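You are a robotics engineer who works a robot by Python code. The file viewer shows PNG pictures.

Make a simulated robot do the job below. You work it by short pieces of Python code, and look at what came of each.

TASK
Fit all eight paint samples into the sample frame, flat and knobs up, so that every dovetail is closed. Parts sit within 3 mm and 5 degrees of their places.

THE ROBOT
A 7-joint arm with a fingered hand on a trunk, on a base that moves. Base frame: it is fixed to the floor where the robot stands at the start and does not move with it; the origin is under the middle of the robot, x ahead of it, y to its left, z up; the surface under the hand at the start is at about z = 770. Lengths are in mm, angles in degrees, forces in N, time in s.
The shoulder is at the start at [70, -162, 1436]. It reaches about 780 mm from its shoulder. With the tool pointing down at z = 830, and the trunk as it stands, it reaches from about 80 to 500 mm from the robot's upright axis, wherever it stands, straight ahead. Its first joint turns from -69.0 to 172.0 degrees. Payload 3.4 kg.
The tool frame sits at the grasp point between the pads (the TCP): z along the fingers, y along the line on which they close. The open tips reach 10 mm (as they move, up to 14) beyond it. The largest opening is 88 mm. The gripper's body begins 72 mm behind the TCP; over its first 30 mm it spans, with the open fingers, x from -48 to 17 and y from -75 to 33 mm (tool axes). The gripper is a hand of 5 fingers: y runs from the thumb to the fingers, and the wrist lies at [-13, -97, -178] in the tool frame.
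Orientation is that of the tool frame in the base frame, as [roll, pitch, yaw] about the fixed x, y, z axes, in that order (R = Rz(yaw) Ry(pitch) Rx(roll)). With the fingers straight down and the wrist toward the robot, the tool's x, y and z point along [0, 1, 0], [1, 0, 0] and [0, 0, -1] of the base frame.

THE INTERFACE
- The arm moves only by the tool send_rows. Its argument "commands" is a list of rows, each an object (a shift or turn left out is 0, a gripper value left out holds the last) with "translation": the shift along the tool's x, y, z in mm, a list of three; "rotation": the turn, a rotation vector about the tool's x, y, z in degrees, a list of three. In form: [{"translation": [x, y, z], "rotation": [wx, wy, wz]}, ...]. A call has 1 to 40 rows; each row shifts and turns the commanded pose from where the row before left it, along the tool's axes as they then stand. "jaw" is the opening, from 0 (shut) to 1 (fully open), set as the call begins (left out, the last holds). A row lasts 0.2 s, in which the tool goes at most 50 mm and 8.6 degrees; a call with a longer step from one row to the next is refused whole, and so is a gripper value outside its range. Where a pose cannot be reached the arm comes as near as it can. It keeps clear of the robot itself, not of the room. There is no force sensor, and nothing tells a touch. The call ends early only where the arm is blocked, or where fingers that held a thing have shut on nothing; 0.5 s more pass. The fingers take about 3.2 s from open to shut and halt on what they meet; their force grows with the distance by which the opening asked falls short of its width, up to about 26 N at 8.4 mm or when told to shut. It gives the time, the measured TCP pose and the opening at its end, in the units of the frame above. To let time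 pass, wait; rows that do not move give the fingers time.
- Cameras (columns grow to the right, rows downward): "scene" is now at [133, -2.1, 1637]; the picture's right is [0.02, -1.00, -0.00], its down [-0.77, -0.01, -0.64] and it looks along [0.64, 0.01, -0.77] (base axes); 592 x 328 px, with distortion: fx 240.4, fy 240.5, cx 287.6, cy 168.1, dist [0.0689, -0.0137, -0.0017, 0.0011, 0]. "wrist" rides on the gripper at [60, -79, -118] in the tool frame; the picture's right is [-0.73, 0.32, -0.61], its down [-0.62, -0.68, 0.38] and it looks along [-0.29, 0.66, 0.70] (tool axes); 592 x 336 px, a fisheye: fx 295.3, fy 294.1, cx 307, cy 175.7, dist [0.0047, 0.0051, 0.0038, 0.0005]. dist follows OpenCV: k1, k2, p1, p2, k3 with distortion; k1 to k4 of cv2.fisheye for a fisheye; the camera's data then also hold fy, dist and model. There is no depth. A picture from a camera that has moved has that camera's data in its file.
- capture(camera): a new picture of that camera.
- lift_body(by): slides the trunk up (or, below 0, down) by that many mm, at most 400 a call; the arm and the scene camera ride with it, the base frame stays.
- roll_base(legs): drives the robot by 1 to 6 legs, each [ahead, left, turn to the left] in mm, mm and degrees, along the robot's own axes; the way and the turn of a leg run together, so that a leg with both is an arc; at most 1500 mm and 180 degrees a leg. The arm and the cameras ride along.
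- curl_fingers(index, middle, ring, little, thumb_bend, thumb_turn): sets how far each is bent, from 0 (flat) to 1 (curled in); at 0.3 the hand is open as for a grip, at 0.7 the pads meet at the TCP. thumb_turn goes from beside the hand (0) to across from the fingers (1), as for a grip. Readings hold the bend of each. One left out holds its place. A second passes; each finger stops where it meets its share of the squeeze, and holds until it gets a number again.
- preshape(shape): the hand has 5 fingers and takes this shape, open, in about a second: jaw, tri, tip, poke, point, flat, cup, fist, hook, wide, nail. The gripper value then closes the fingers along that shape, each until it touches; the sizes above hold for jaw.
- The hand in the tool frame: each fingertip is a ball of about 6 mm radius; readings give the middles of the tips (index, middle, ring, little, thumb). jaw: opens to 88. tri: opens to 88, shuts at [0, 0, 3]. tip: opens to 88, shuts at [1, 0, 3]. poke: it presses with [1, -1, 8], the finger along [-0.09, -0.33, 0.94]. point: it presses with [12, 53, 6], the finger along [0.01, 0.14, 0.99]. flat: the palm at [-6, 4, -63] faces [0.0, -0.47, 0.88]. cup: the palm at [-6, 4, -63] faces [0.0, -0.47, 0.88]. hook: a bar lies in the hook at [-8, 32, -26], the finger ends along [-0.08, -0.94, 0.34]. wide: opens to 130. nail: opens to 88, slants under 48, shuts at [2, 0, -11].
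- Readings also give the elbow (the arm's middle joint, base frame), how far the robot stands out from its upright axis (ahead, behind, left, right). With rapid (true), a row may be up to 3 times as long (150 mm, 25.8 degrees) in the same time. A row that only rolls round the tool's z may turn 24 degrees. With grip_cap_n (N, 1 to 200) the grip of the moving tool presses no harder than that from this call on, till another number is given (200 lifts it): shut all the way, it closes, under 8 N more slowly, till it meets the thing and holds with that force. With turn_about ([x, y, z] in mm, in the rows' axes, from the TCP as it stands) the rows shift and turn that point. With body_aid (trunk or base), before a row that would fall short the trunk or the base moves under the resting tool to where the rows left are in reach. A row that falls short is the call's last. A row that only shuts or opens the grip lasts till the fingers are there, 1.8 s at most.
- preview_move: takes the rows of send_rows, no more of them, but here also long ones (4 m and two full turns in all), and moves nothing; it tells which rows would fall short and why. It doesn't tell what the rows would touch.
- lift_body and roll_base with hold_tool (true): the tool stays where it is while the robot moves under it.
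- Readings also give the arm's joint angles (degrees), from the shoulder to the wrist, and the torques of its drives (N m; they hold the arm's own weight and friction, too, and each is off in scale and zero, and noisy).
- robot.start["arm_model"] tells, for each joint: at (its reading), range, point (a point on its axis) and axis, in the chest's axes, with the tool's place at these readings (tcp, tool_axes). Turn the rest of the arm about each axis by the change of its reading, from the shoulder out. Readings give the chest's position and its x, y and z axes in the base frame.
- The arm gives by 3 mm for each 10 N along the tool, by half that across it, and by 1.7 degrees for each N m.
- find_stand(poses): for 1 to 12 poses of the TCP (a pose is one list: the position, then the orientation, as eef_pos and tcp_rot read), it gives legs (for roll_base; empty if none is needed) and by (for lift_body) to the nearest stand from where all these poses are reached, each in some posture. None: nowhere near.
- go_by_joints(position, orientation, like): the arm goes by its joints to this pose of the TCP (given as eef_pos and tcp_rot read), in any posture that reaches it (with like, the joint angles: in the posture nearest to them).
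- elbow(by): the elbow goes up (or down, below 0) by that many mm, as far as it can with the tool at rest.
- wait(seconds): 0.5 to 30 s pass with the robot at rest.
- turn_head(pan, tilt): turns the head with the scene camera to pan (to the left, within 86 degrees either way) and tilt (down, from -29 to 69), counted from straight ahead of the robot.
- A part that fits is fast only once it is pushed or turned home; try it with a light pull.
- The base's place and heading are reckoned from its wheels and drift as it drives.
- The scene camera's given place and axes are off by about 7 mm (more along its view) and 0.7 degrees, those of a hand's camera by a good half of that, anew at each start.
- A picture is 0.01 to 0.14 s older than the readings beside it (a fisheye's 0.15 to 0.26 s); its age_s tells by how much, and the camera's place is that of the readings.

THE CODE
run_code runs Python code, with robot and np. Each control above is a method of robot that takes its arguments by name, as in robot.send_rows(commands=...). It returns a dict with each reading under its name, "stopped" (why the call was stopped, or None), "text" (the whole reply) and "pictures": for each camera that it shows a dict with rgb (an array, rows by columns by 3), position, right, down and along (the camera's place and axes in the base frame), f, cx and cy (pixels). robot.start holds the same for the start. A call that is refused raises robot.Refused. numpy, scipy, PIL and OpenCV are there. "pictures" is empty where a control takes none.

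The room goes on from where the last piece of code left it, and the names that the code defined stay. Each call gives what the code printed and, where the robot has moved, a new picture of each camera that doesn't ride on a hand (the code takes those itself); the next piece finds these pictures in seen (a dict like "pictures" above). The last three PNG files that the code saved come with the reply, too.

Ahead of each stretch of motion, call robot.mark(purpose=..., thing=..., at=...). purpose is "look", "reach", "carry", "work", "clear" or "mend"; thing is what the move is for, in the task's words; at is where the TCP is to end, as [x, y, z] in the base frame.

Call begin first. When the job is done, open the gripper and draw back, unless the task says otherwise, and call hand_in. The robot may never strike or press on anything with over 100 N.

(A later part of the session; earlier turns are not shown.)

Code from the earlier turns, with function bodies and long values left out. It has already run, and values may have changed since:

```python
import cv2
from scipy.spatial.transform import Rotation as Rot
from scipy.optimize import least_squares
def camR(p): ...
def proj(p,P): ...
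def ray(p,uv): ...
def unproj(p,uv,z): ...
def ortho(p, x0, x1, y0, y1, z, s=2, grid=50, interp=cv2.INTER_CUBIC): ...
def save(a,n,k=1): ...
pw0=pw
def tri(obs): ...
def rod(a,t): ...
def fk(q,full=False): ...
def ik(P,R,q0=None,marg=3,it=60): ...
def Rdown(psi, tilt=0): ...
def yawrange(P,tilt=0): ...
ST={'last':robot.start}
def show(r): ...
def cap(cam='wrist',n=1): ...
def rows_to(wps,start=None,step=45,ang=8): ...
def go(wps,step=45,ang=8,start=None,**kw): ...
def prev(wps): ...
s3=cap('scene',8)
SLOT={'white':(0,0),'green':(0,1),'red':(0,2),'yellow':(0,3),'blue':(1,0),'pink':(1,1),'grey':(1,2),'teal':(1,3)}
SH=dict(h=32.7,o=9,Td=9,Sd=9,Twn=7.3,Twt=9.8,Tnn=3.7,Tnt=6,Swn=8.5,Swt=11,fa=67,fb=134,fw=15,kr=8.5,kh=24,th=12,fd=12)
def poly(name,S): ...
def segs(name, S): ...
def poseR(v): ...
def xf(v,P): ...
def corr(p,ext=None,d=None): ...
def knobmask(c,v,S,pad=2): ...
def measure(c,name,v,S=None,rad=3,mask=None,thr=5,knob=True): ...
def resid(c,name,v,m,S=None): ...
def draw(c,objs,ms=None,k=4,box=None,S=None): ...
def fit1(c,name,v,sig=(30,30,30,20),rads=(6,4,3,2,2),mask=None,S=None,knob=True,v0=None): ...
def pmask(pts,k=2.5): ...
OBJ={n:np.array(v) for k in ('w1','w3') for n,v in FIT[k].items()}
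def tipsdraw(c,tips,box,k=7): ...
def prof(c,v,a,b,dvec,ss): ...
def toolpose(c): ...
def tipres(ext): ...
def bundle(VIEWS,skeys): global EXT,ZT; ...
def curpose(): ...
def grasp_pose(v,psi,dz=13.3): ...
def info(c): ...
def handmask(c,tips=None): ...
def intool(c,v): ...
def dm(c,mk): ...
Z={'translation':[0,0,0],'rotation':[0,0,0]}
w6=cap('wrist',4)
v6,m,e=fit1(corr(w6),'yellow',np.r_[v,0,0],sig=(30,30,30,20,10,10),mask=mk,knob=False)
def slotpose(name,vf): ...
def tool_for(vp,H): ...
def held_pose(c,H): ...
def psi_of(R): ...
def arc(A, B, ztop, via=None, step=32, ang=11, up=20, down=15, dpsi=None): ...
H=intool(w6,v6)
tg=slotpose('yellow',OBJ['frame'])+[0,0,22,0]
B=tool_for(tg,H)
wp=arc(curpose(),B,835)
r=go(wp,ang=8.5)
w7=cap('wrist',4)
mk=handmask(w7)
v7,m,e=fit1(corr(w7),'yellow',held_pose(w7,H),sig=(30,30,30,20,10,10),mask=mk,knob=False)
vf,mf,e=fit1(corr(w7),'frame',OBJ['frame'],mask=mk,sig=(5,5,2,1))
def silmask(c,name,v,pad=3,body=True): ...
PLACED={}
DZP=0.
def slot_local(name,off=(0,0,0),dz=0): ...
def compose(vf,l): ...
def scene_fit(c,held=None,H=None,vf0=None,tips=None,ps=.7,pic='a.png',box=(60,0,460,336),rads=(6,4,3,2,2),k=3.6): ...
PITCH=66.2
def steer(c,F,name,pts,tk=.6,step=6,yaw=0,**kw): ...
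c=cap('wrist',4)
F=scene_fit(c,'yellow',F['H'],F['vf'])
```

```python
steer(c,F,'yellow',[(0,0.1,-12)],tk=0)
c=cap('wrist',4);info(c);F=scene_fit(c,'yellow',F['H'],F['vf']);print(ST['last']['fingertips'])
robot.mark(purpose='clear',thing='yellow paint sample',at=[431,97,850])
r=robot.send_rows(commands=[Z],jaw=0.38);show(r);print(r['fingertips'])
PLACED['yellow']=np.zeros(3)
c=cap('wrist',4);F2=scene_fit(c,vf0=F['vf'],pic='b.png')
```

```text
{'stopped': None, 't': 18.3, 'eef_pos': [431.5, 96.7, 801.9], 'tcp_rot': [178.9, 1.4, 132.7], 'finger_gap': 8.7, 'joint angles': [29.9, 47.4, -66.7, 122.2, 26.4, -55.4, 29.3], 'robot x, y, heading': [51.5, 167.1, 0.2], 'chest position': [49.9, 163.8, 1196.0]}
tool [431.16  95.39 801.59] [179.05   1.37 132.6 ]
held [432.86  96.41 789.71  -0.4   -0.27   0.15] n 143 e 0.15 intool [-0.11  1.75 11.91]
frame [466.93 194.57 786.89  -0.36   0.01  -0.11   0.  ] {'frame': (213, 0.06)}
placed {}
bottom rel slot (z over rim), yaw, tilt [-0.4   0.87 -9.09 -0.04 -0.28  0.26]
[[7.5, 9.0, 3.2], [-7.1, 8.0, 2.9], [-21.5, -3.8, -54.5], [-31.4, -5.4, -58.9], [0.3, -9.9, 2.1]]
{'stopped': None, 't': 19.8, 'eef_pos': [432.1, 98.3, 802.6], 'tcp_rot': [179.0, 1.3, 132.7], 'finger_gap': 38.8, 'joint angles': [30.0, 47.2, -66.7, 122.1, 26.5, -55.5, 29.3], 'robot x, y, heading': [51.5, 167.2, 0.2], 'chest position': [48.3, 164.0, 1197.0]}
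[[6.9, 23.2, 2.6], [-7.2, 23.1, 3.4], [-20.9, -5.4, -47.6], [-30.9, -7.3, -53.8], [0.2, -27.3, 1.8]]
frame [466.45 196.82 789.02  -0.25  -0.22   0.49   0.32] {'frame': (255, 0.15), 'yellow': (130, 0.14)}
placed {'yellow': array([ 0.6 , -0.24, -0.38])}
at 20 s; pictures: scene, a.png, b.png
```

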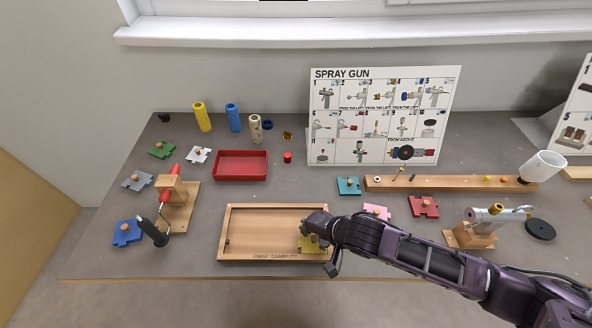

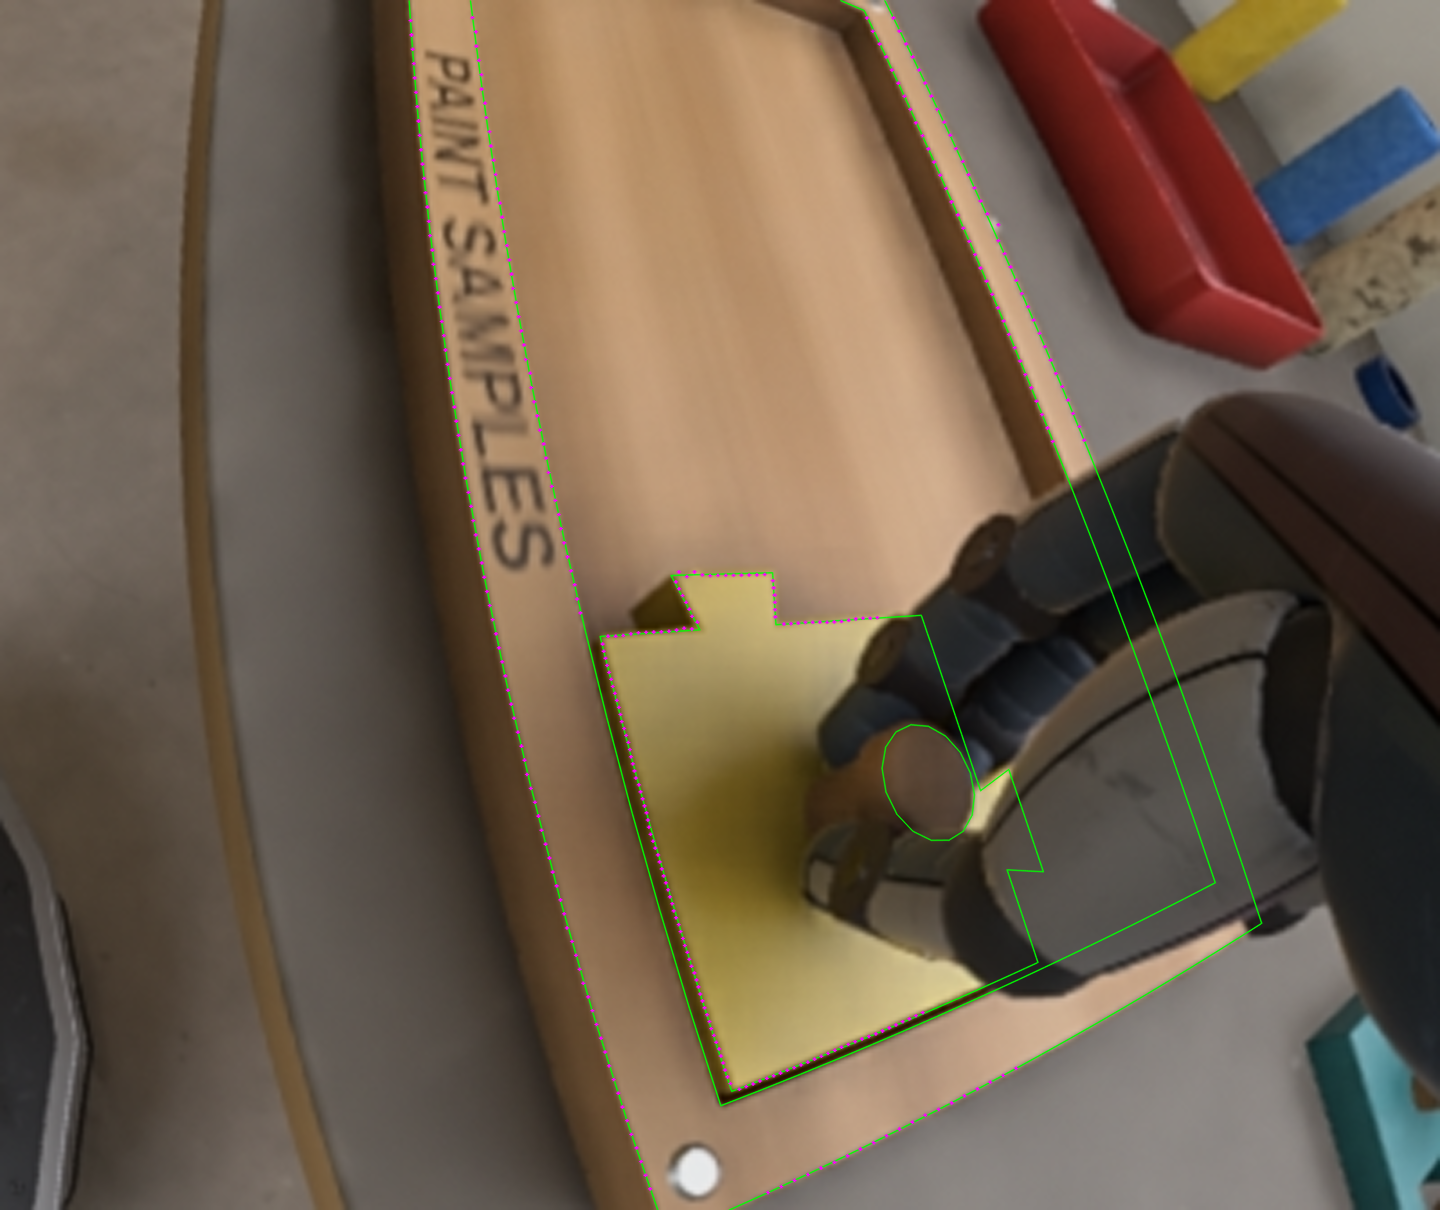

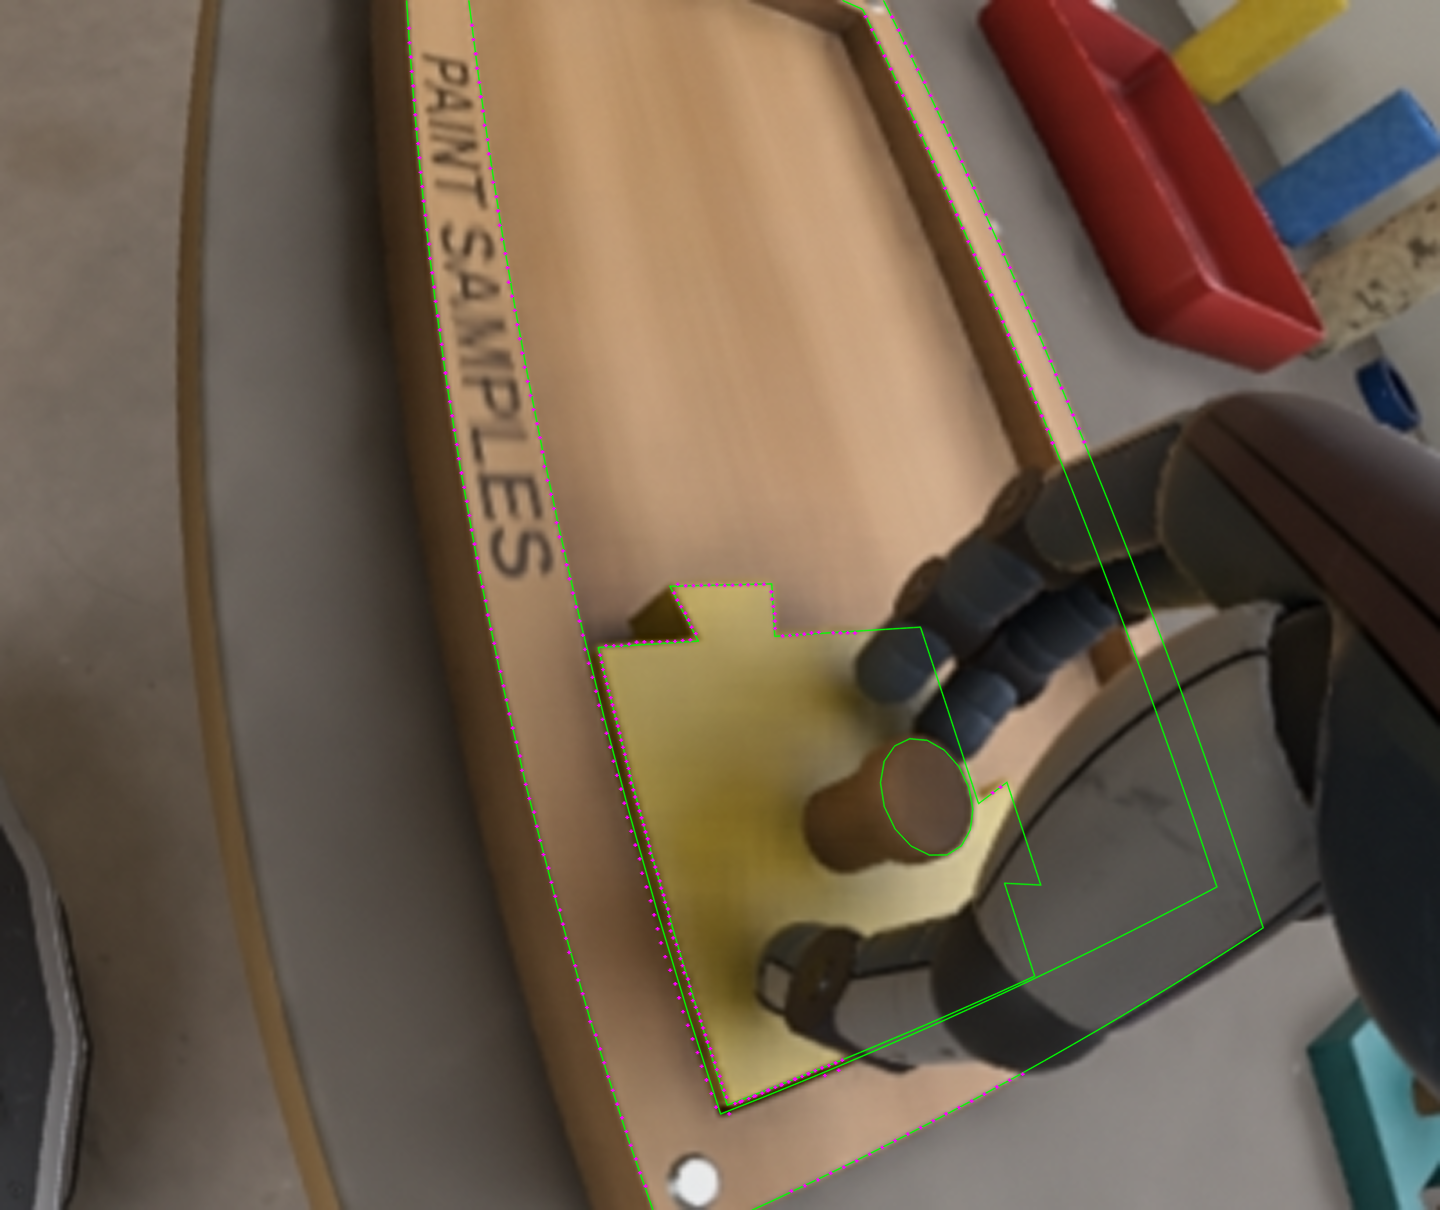

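```python
w8=c
PLACED.pop('yellow')
F7=scene_fit(w7,'yellow',H,pic=None)
print(prof(corr(w7),F7['vh'],[-32.56,-25,0],[-32.56,25,0],[0,0,-1],np.arange(9,18,.5)).T)
print(prof(corr(w7),F7['vf'],[66.49,0,0],[66.49,80,0],[0,0,-1],np.arange(7,15,.5)).T)
F8=scene_fit(w8,'yellow',F['H'],F['vf'],pic=None)
```

```text
held [434.01  99.39 808.21  -0.8   -0.69   1.34] n 127 e 0.17 intool [-0.39  2.22 12.96]
frame [467.36 196.16 786.93  -0.3    0.02  -0.07   0.  ] {'frame': (255, 0.09)}
placed {}
bottom rel slot (z over rim), yaw, tilt [ 0.    2.21  9.35 -0.5  -0.71  1.41]
[[  9.    9.5  10.   10.5  11.   11.5  12.   12.5  13.   13.5  14.   14.5  15.   15.5  16.   16.5  17.   17.5]
 [114.  114.  113.  113.  113.  113.  112.  112.  109.  104.   93.   79.   64.   49.   40.   35.   33.   32. ]
 [ 90.   89.   89.   89.   88.   89.   89.   88.   87.   83.   74.   62.   49.   36.   28.   24.   23.   23. ]
 [ 27.   26.   26.   26.   27.   27.   29.   31.   33.   34.   31.   25.   19.   13.   11.   11.   13.   14. ]]
[[  7.    7.5   8.    8.5   9.    9.5  10.   10.5  11.   11.5  12.   12.5  13.   13.5  14.   14.5]
 [ 88.   87.   86.   84.   83.   81.   82.   84.   90.   99.  110.  122.  131.  138.  141.  143. ]
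 [ 59.   58.   57.   56.   54.   54.   54.   56.   62.   71.   82.   93.  102.  108.  111.  112. ]
 [ 33.   33.   32.   31.   30.   30.   30.   33.   38.   47.   58.   68.   77.   82.   85.   86. ]]
held [433.19  97.4  790.49  -0.83  -0.6    0.62] n 130 e 0.17 intool [-0.63 -0.41 11.8 ]
frame [467.68 196.15 787.38  -0.2   -0.11  -0.16   0.  ] {'frame': (211, 0.07)}
placed {}
bottom rel slot (z over rim), yaw, tilt [-1.19  0.32 -8.98 -0.63 -0.49  0.78]
at 20 s; pictures: none, as the robot has not moved
```

```python
SH['th']=14.6;DZP=2.7
PLACED['yellow']=np.array([-.6,.3,-.4])
F2=scene_fit(w8,vf0=F['vf'],pic=None)
def line(a,b,r): 
    a,b=np.array(a,float),np.array(b,float);n=int(np.linalg.norm(b-a)/6)+2
    return np.c_[a+np.linspace(0,1,n)[:,None]*(b-a),np.full(n,r)]
OBS={'gun':np.r_[line([452,-243,916],[452,-360,916],17),line([452,-269,916],[452,-269,950],11),line([452,-300,780],[452,-300,916],25),line([452,-330,916],[452,-330,965],12)],
'needle':line([628,-153,790],[628,-153,885],6),'bar':np.r_[line([612,-85,785],[612,-500,785],14),line([636,-85,785],[636,-500,785],14),line([626,-100,795],[626,-100,800],11)],
'poster':np.concatenate([line([698,y,770],[775,y,1070],4) for y in range(-315,105,20)]),'redcap':line([715,165,775],[715,165,795],13)}
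def clear(P,R,q=None,chest=None):
    out={}
    boxes=[([-18,-38,-40],[18,45,10]),([-48,-57,-109],[20,62,-30]),([-48,-75,-102],[17,33,-72])]
    caps=[(P+R@np.array(a),P+R@np.array(b),r) for a,b,r in[([-15,-40,-110],[-13,-97,-178],42),([60,-79,-118],[60,-95,-135],25),([60,-95,-135],[0,-80,-160],15)]]
    if q is not None:
        pts=fk(q,True)[2]+chest;caps+=[(pts[6],pts[5],45),(pts[5],pts[3],52)]
    for k,O in OBS.items():
        L=(O[:,:3]-P)@R;d=[np.linalg.norm(np.maximum(np.maximum(np.array(a)-L,L-np.array(b)),0),axis=1) for a,b in boxes]
        for a,b,r in caps:
            t=np.clip((O[:,:3]-a)@(b-a)/((b-a)@(b-a)),0,1);d.append(np.linalg.norm(O[:,:3]-a-t[:,None]*(b-a),axis=1)-r)
        d=np.array(d)-O[:,3];out[k]=(round(float(d.min())),int(d.min(1).argmin()))
    return out
def check(wp,q=None):
    q=np.array(ST['last']['joint angles']) if q is None else q;ch=np.array(ST['last']['chest position']);best={};em=0
    for i,w in enumerate(wp):
        q,e=ik(w[0]-ch,w[1],q);em=max(em,e)
        for k,(d,j) in clear(w[0],w[1],q,ch).items():
            if k not in best or d<best[k][0]:best[k]=(d,j,i)
    print('n',len(wp),'ikerr',round(em,1),'q',q.round(),{k:v for k,v in best.items() if v[0]<70});return q
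A=curpose()
for psi in(-50,-60,-70,-80):
    G=grasp_pose(OBJ['red'],psi);check(arc(A,G,860))
o=s3['rgb'].copy();o=cv2.resize(o,None,fx=3,fy=3,interpolation=cv2.INTER_CUBIC)
for k in('gun','needle','redcap','poster'):
    for u in proj(s3,OBS[k][:,:3]):cv2.circle(o,tuple(int(z) for z in u*3+1),1,(0,255,0),-1)
save(o[150:850,700:],'a.png')
prev(arc(A,grasp_pose(OBJ['red'],-70),860))
```

```text
frame [467.65 196.03 787.38  -0.19  -0.04  -0.12   2.79] {'frame': (255, 0.1), 'yellow': (131, 0.16)}
placed {'yellow': array([-0.58,  0.57, -0.27])}
n 16 ikerr 0.2 q [ 27.  54. -44.  89.  21. -72.  83.] {'gun': (7, 3, 13), 'needle': (41, 1, 10), 'bar': (14, 0, 15)}
n 16 ikerr 0.2 q [ 36.  55. -56.  87.  24. -76.  96.] {'gun': (14, 3, 13), 'needle': (44, 1, 10), 'bar': (19, 0, 15)}
n 18 ikerr 0.3 q [ 56.  56. -86.  84.  35. -77. 114.] {'gun': (21, 3, 15), 'needle': (37, 4, 17), 'bar': (25, 0, 17)}
n 19 ikerr 0.2 q [  69.   52. -104.   80.   46.  -76.  126.] {'gun': (26, 1, 15), 'needle': (21, 4, 18), 'bar': (31, 0, 18)}
every row is in reach
fingertips at the last pose, as now bent (base frame): [[555.0, -245.0, 788.0], [542.0, -250.0, 788.0], [519.0, -228.0, 838.0], [509.0, -231.0, 844.0], [531.0, -201.0, 789.0]]
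at 20 s; pictures: scene, a.png
```

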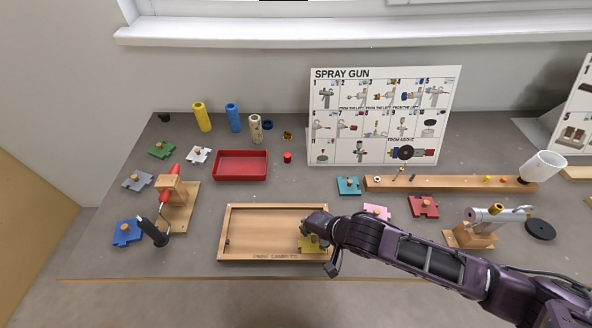

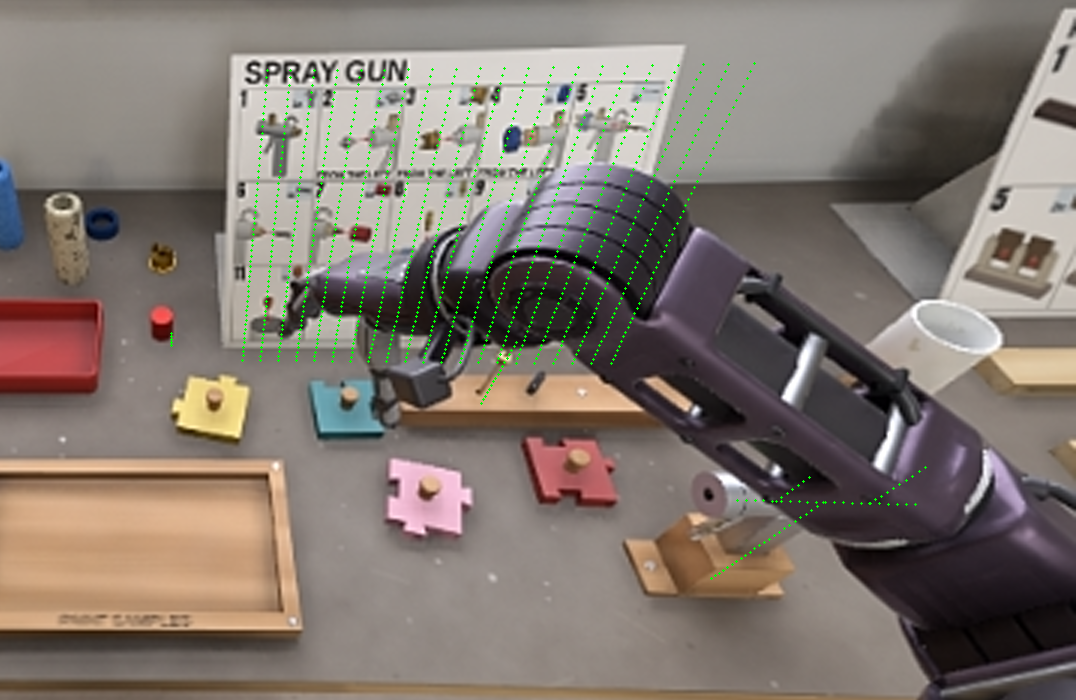

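```python
PLACED['yellow']=F2['off']['yellow']
def approach(name,psi,ztop=860,hover=42,via=None,dpsi=None,jaw=None):
    G=grasp_pose(OBJ[name],psi)
    robot.mark(purpose='reach',thing=name+' paint sample',at=[float(x) for x in G[0]])
    wp=arc(curpose(),(G[0]+[0,0,hover],G[1]),ztop,via,down=0,dpsi=dpsi,step=40)
    go(wp,ang=8.5,**({} if jaw is None else {'jaw':jaw}))
    return look(name)
def look(name,rads=(8,6,4,3,2,2)):
    c=cap('wrist',4);info(c);mk=handmask(c)
    v,m,e=fit1(corr(c),name,OBJ[name],sig=(10,10,2,10),mask=mk,knob=False,rads=rads);print(name,v.round(2),len(m),round(e,2),'intool',intool(c,v)[0].round(2))
    save(draw(corr(c),{name:v},[m],k=3.6,box=(60,0,460,336)),'a.png')
    print(clear(*toolpose(c),np.array(ST['last']['joint angles']),np.array(ST['last']['chest position'])))
    return c,v
c,v=approach('red',-69)
```

```text
{'stopped': None, 't': 23.7, 'eef_pos': [541.0, -226.6, 833.1], 'tcp_rot': [-179.9, -0.3, 21.0], 'finger_gap': 34.6, 'joint angles': [60.8, 59.9, -85.2, 91.3, 37.9, -81.2, 111.9], 'robot x, y, heading': [51.5, 167.1, 0.2], 'chest position': [50.3, 164.5, 1194.5]}
tool [ 539.95 -225.75  833.79] [-179.76    0.02   20.87]
red [ 541.44 -223.86  781.85  -93.49] 170 0.07 intool [ 2.09 -1.02 51.94]
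{'gun': (23, 3), 'needle': (62, 4), 'bar': (41, 0), 'poster': (131, 0), 'redcap': (326, 4)}
at 24 s; pictures: scene, a.png
```

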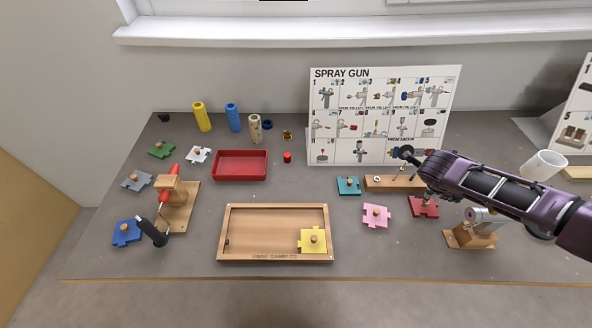

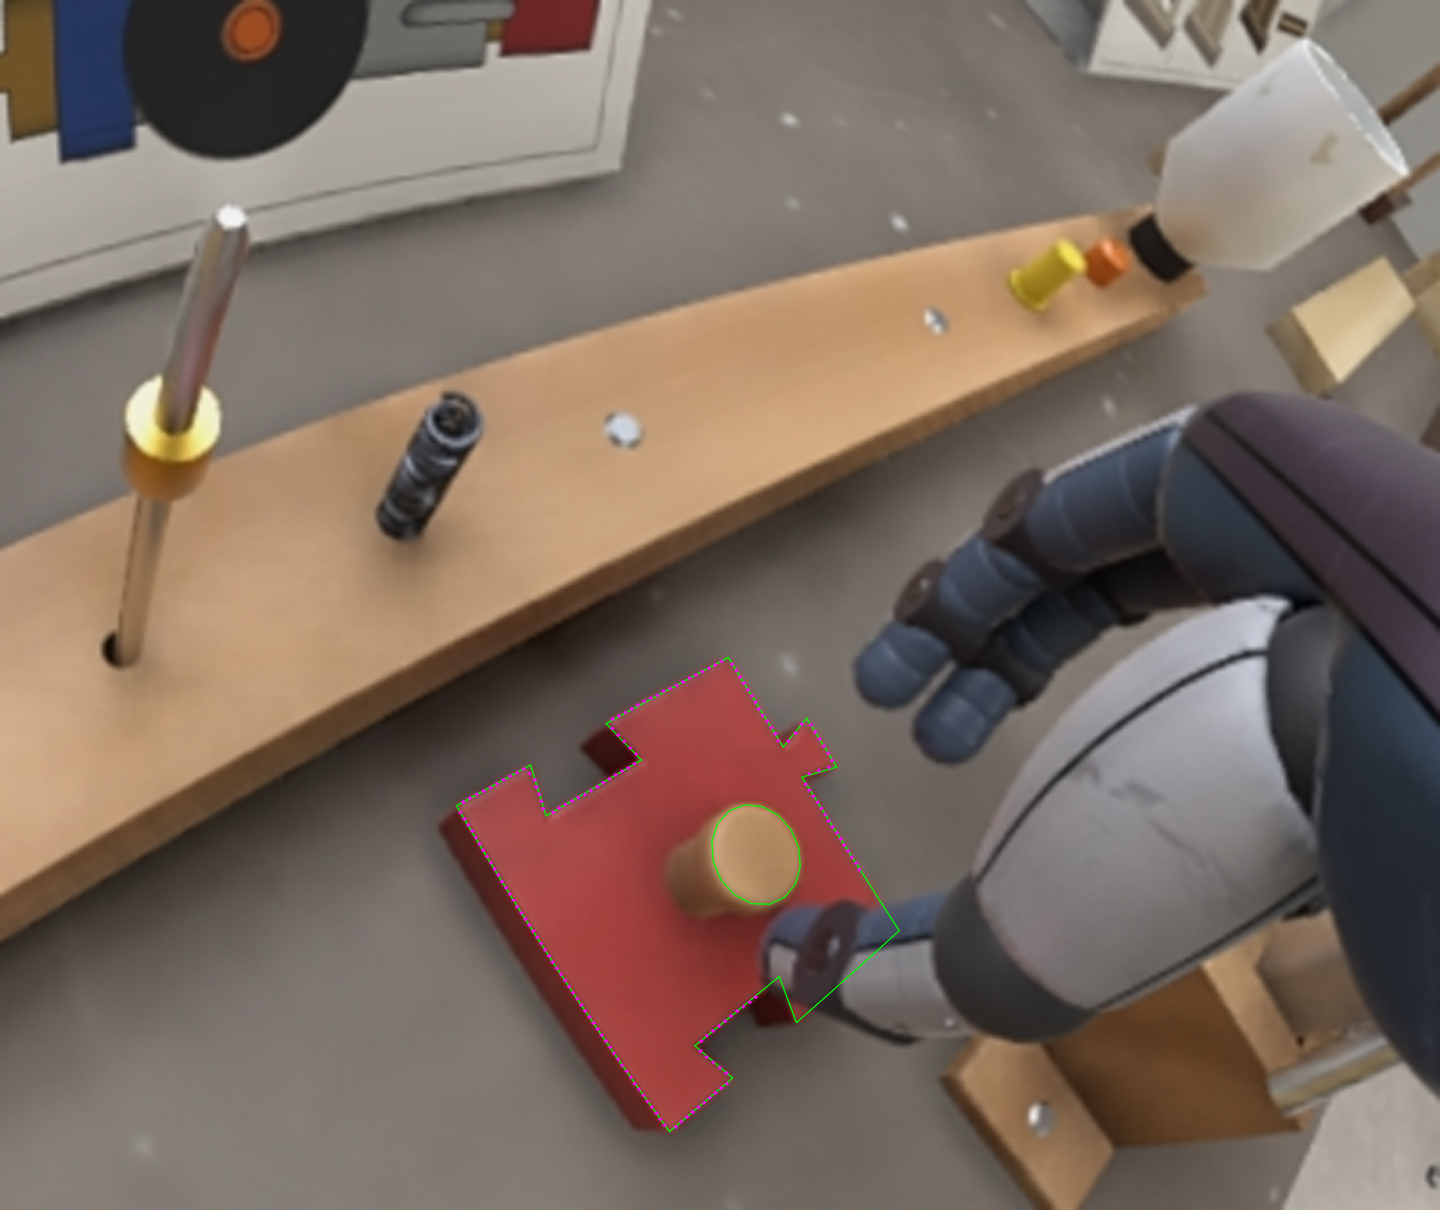

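```python
print('needle top',tri([(corr(c),np.array([123.5,59.3])),(corr(pw0),np.array([76,106]))]))
def descend(name,c,v,psi):
    OBJ[name]=v.copy()
    G=grasp_pose(v,psi,13.0)
    go([(G[0]+[0,0,18],G[1],18),(G[0],G[1],10)],start=toolpose(c))
    return look(name,rads=(6,4,3,2,2))
def close(name,c,v):
    d=intool(c,v)[0]-[-.3,1.3,13.0]
    assert np.linalg.norm(d)<6,d
    rows=[{'translation':[float(x) for x in d],'rotation':[0,0,0]}]+[Z]*5 if np.linalg.norm(d)>1 else [Z]
    r=robot.send_rows(commands=rows,jaw=0,grip_cap_n=12);show(r);print(r['fingertips'])
    c=cap('wrist',4);mk=handmask(c)
    v6,m,e=fit1(corr(c),name,np.r_[v,0,0],sig=(5,5,3,10,.7,.7),mask=mk,knob=False);H=intool(c,v6);print(v6.round(2),e,H[0].round(2))
    save(draw(corr(c),{name:v6},[m],k=5,box=(160,110,420,336)),'a.png')
    return H
c,v=descend('red',c,v,-69)
H=close('red',c,v)
```

```text
needle top (array([ 616.39627601, -159.51426853,  887.11968516]), [array([-0.3, -0.5]), array([-0.1,  0.1])])
{'stopped': None, 't': 24.9, 'eef_pos': [541.8, -223.0, 795.9], 'tcp_rot': [-179.9, -0.3, 21.0], 'finger_gap': 34.8, 'joint angles': [59.7, 56.1, -90.2, 85.2, 36.7, -75.7, 115.2], 'robot x, y, heading': [51.5, 167.1, 0.2], 'chest position': [48.8, 164.4, 1195.6]}
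tool [ 541.59 -223.08  794.89] [-179.77    0.     20.92]
red [ 541.4  -224.73  780.33  -93.37] 144 0.1 intool [-0.77  1.53 14.55]
{'gun': (22, 3), 'needle': (38, 4), 'bar': (24, 0), 'poster': (120, 0), 'redcap': (306, 4)}
{'stopped': None, 't': 26.5, 'eef_pos': [543.3, -223.0, 795.7], 'tcp_rot': [-179.8, -0.3, 21.1], 'finger_gap': 2.8, 'joint angles': [59.6, 56.2, -90.1, 85.2, 36.7, -75.4, 115.1], 'robot x, y, heading': [51.5, 167.1, 0.2], 'chest position': [49.2, 164.6, 1195.3]}
[[7.9, 7.6, 3.8], [-7.2, 9.2, 3.2], [-21.6, -6.6, -46.1], [-29.7, -7.2, -51.6], [-0.9, -12.1, 3.5]]
[ 540.58 -222.02  781.28  -93.2     0.08   -0.01] 0.07969895178270536 [-0.94  0.51 12.97]
at 27 s; pictures: scene, a.png
```

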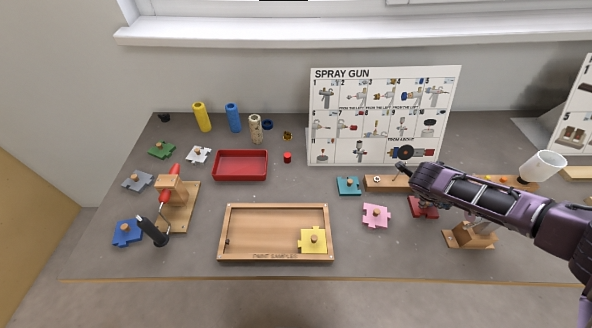

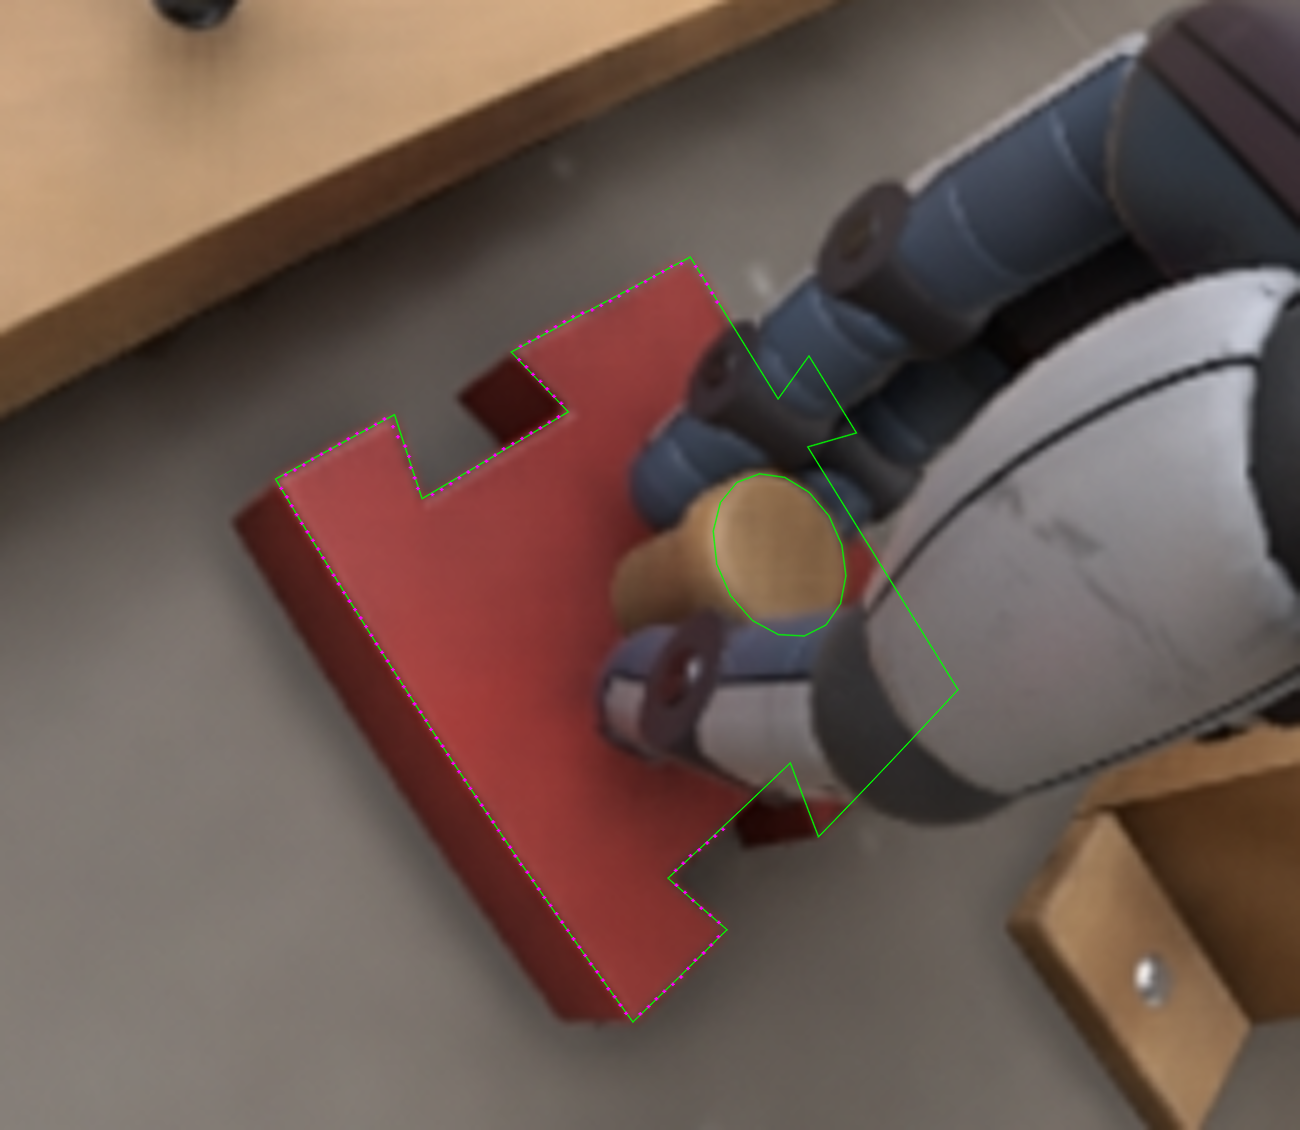

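```python
OBS['needle']=line([625,-153,790],[616,-159,888],6)
OBJ['frame']=np.array([467.0,196.0,787.0,-.27])
def carry(name,H,ztop=855,via=None,dpsi=None,hz=9,dry=False,up=20):
    B=tool_for(slotpose(name,OBJ['frame'])+[0,0,hz+SH['th'],0],H)
    wp=arc(curpose(),B,ztop,via,dpsi=dpsi,down=18,up=up);check(wp)
    if dry: prev(wp);return
    robot.mark(purpose='carry',thing=name+' paint sample',at=[float(x) for x in B[0]-[0,0,hz+12]])
    go(wp,ang=8.5)
    c=cap('wrist',4);info(c);return c,scene_fit(c,name,H)
c,F=carry('red',H)
```

```text
n 17 ikerr 0.3 q [  68.   32. -111.  124.   17.  -70.   88.] {'gun': (22, 3, 0), 'needle': (35, 1, 4), 'bar': (26, 0, 0)}
{'stopped': None, 't': 30.4, 'eef_pos': [431.6, 162.5, 817.7], 'tcp_rot': [-179.4, 0.2, 114.2], 'finger_gap': 3.4, 'joint angles': [62.0, 32.9, -104.8, 123.4, 16.5, -71.8, 81.9], 'robot x, y, heading': [51.5, 167.1, 0.2], 'chest position': [49.5, 165.0, 1195.5]}
tool [430.37 160.44 818.12] [-179.27    0.39  114.11]
held [433.87 158.25 804.41  -5.36   1.7    2.  ] n 144 e 0.14 intool [-3.33  2.47 13.7 ]
frame [465.61 194.85 786.54  -0.32  -0.13  -0.02   2.71] {'frame': (331, 0.07), 'yellow': (30, 0.07)}
placed {'yellow': array([-0.4 ,  0.62, -0.01])}
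bottom rel slot (z over rim), yaw, tilt [ 1.05 -3.25  3.21 -5.04  1.83  2.02]
at 30 s; pictures: scene, a.png
```

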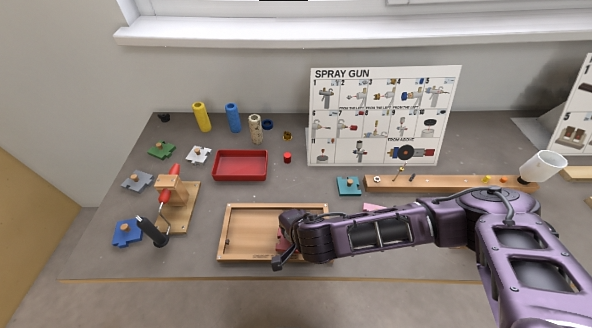

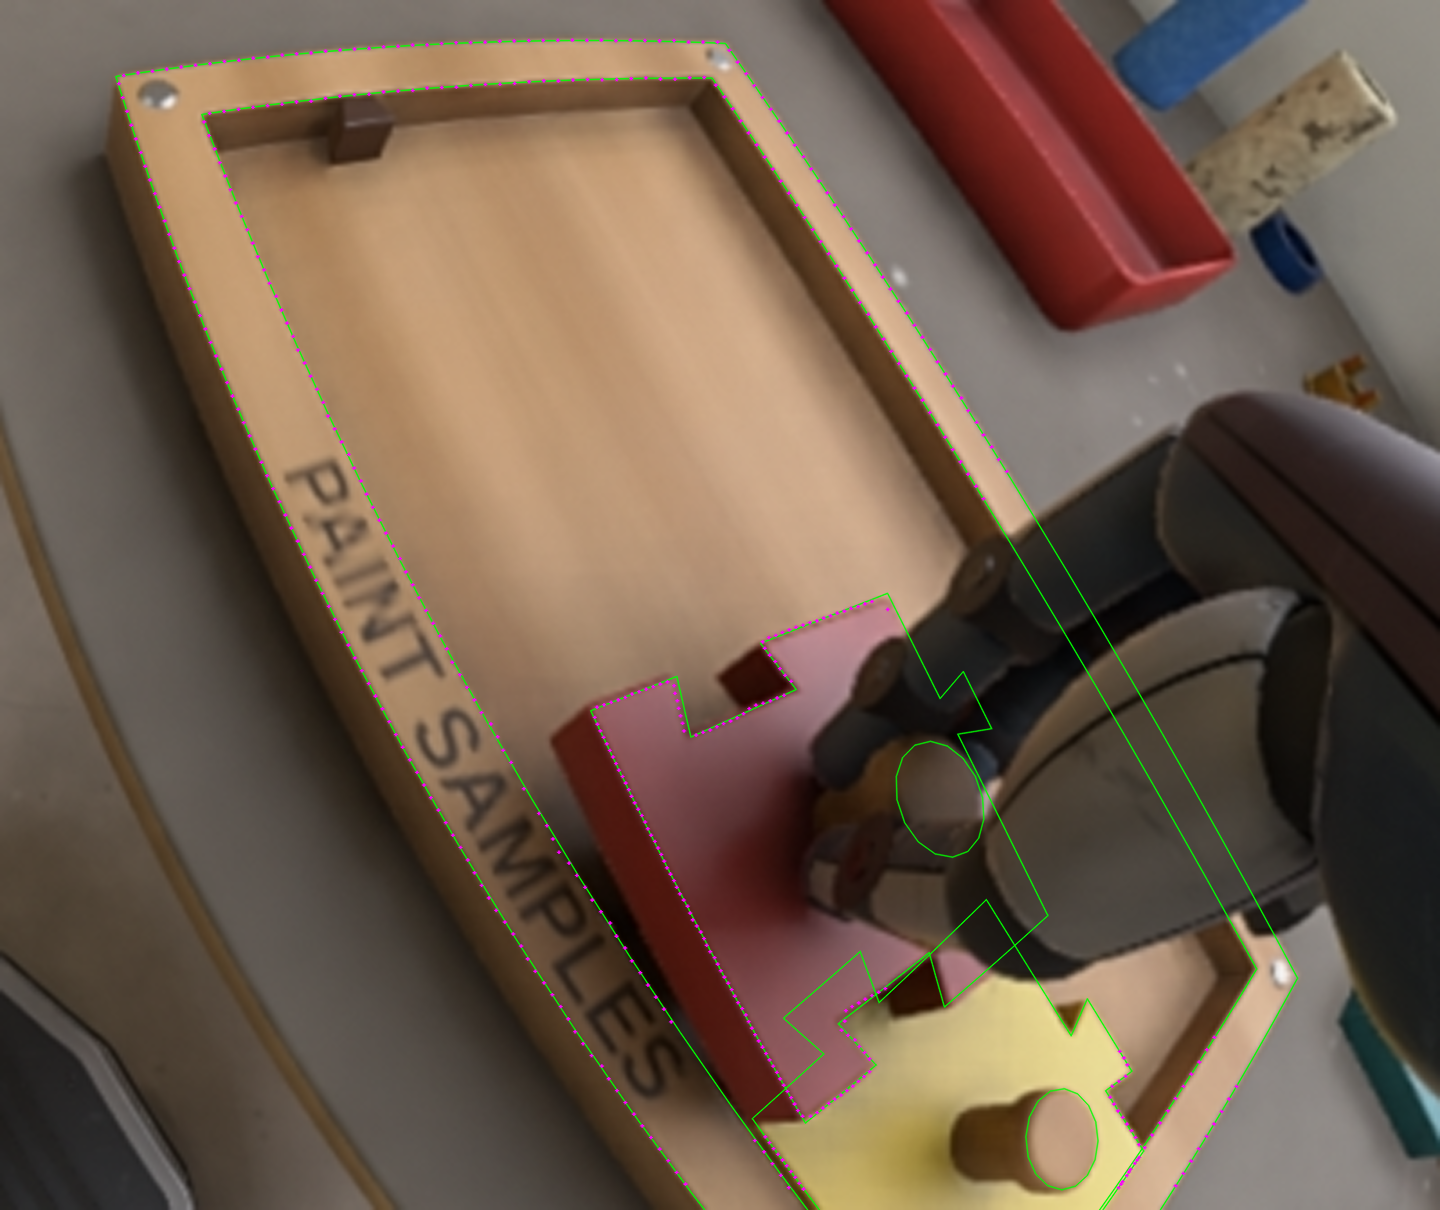

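```python
print(ST['last']['fingertips'])
steer(c,F,'red',[(0,.4,6.5)],tk=.8)
c=cap('wrist',4);info(c);F=scene_fit(c,'red',F['H'],F['vf']);print(ST['last']['fingertips'])
```

```text
[[7.4, 7.0, 5.0], [-8.6, 9.9, 3.1], [-20.8, -2.8, -54.7], [-30.4, -3.8, -60.4], [-0.1, -9.8, 3.0]]
{'stopped': None, 't': 31.1, 'eef_pos': [430.0, 165.4, 821.6], 'tcp_rot': [179.3, 2.0, 119.2], 'finger_gap': 3.5, 'joint angles': [63.0, 32.8, -106.1, 124.1, 15.3, -70.4, 78.5], 'robot x, y, heading': [51.5, 167.2, 0.2], 'chest position': [49.6, 165.1, 1195.5]}
tool [429.75 164.64 820.56] [179.47   2.22 119.07]
held [433.1  162.45 808.24  -0.25  -1.61   0.47] n 145 e 0.11 intool [-3.06  1.74 12.46]
frame [466.5  195.42 786.58  -0.14  -0.09   0.05   2.69] {'frame': (323, 0.08), 'yellow': (28, 0.04)}
placed {'yellow': array([-0.4 ,  0.69, -0.16])}
bottom rel slot (z over rim), yaw, tilt [-0.35 -0.38  6.99 -0.1  -1.52  0.42]
[[7.0, 6.1, 2.1], [-8.9, 8.4, 3.1], [-20.8, -2.8, -54.7], [-30.4, -3.8, -60.4], [-0.4, -10.0, 3.0]]
at 31 s; pictures: scene, a.png
```

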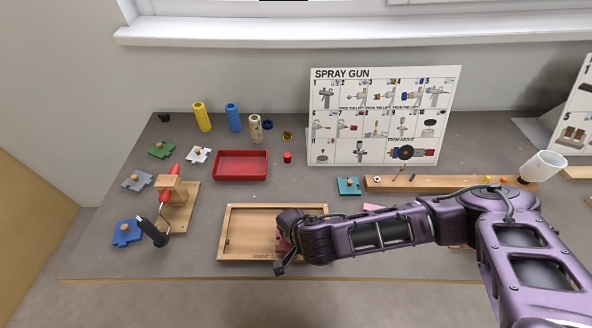

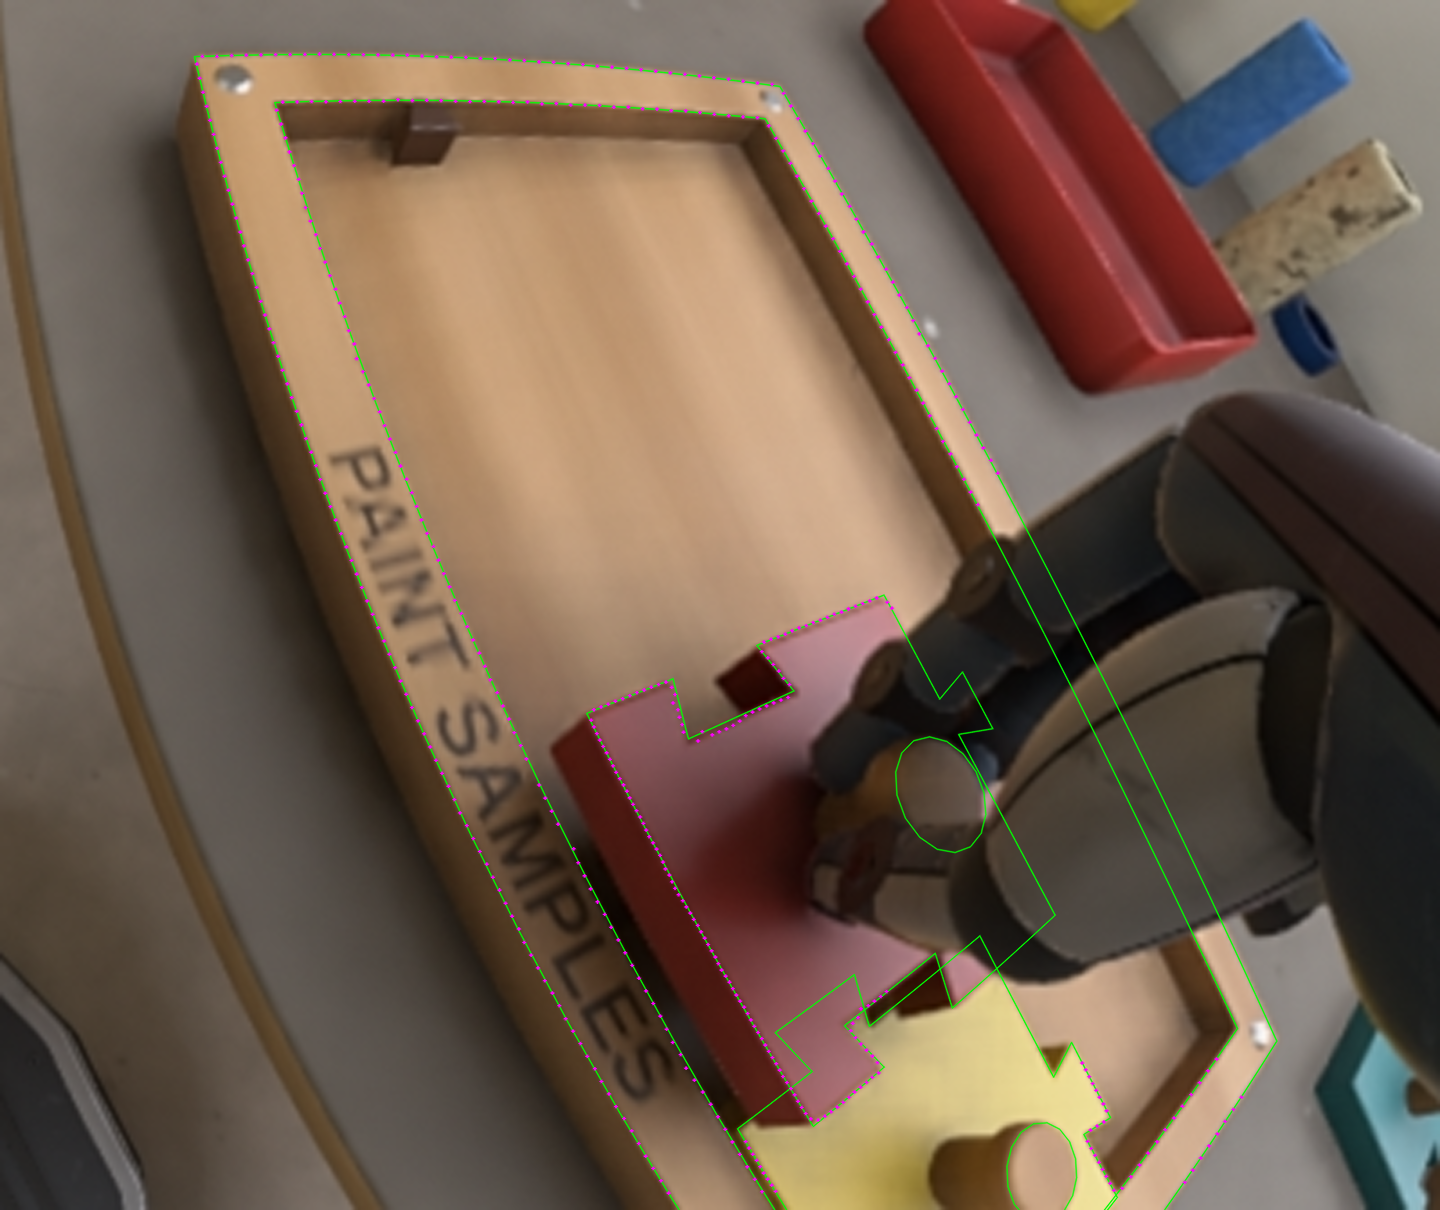

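```python
steer(c,F,'red',[(-.1,.55,5),(-.1,.55,-1.5)],tk=.8,step=3.5)
c=cap('wrist',4);info(c);F=scene_fit(c,'red',F['H'],F['vf']);print(ST['last']['fingertips'])
```

```text
{'stopped': None, 't': 32.2, 'eef_pos': [429.4, 165.8, 814.6], 'tcp_rot': [178.3, 1.3, 119.4], 'finger_gap': 3.5, 'joint angles': [61.6, 33.3, -106.3, 123.2, 13.0, -68.2, 78.7], 'robot x, y, heading': [51.5, 167.1, 0.2], 'chest position': [49.5, 165.0, 1195.5]}
tool [430.88 164.7  813.56] [178.6    1.39 119.52]
held [434.26 162.7  801.31   0.35  -0.5   -0.08] n 145 e 0.12 intool [-3.1   1.65 12.37]
frame [467.66 194.22 787.38  -0.3   -0.06   0.07   2.72] {'frame': (286, 0.08), 'yellow': (32, 0.07)}
placed {'yellow': array([-0.16,  0.6 , -0.31])}
bottom rel slot (z over rim), yaw, tilt [-0.11  1.28 -0.74  0.65 -0.44 -0.15]
[[7.0, 6.1, 2.1], [-8.9, 8.4, 3.1], [-20.8, -2.8, -54.7], [-30.4, -3.8, -60.4], [-0.4, -10.0, 3.0]]
at 32 s; pictures: scene, a.png
```

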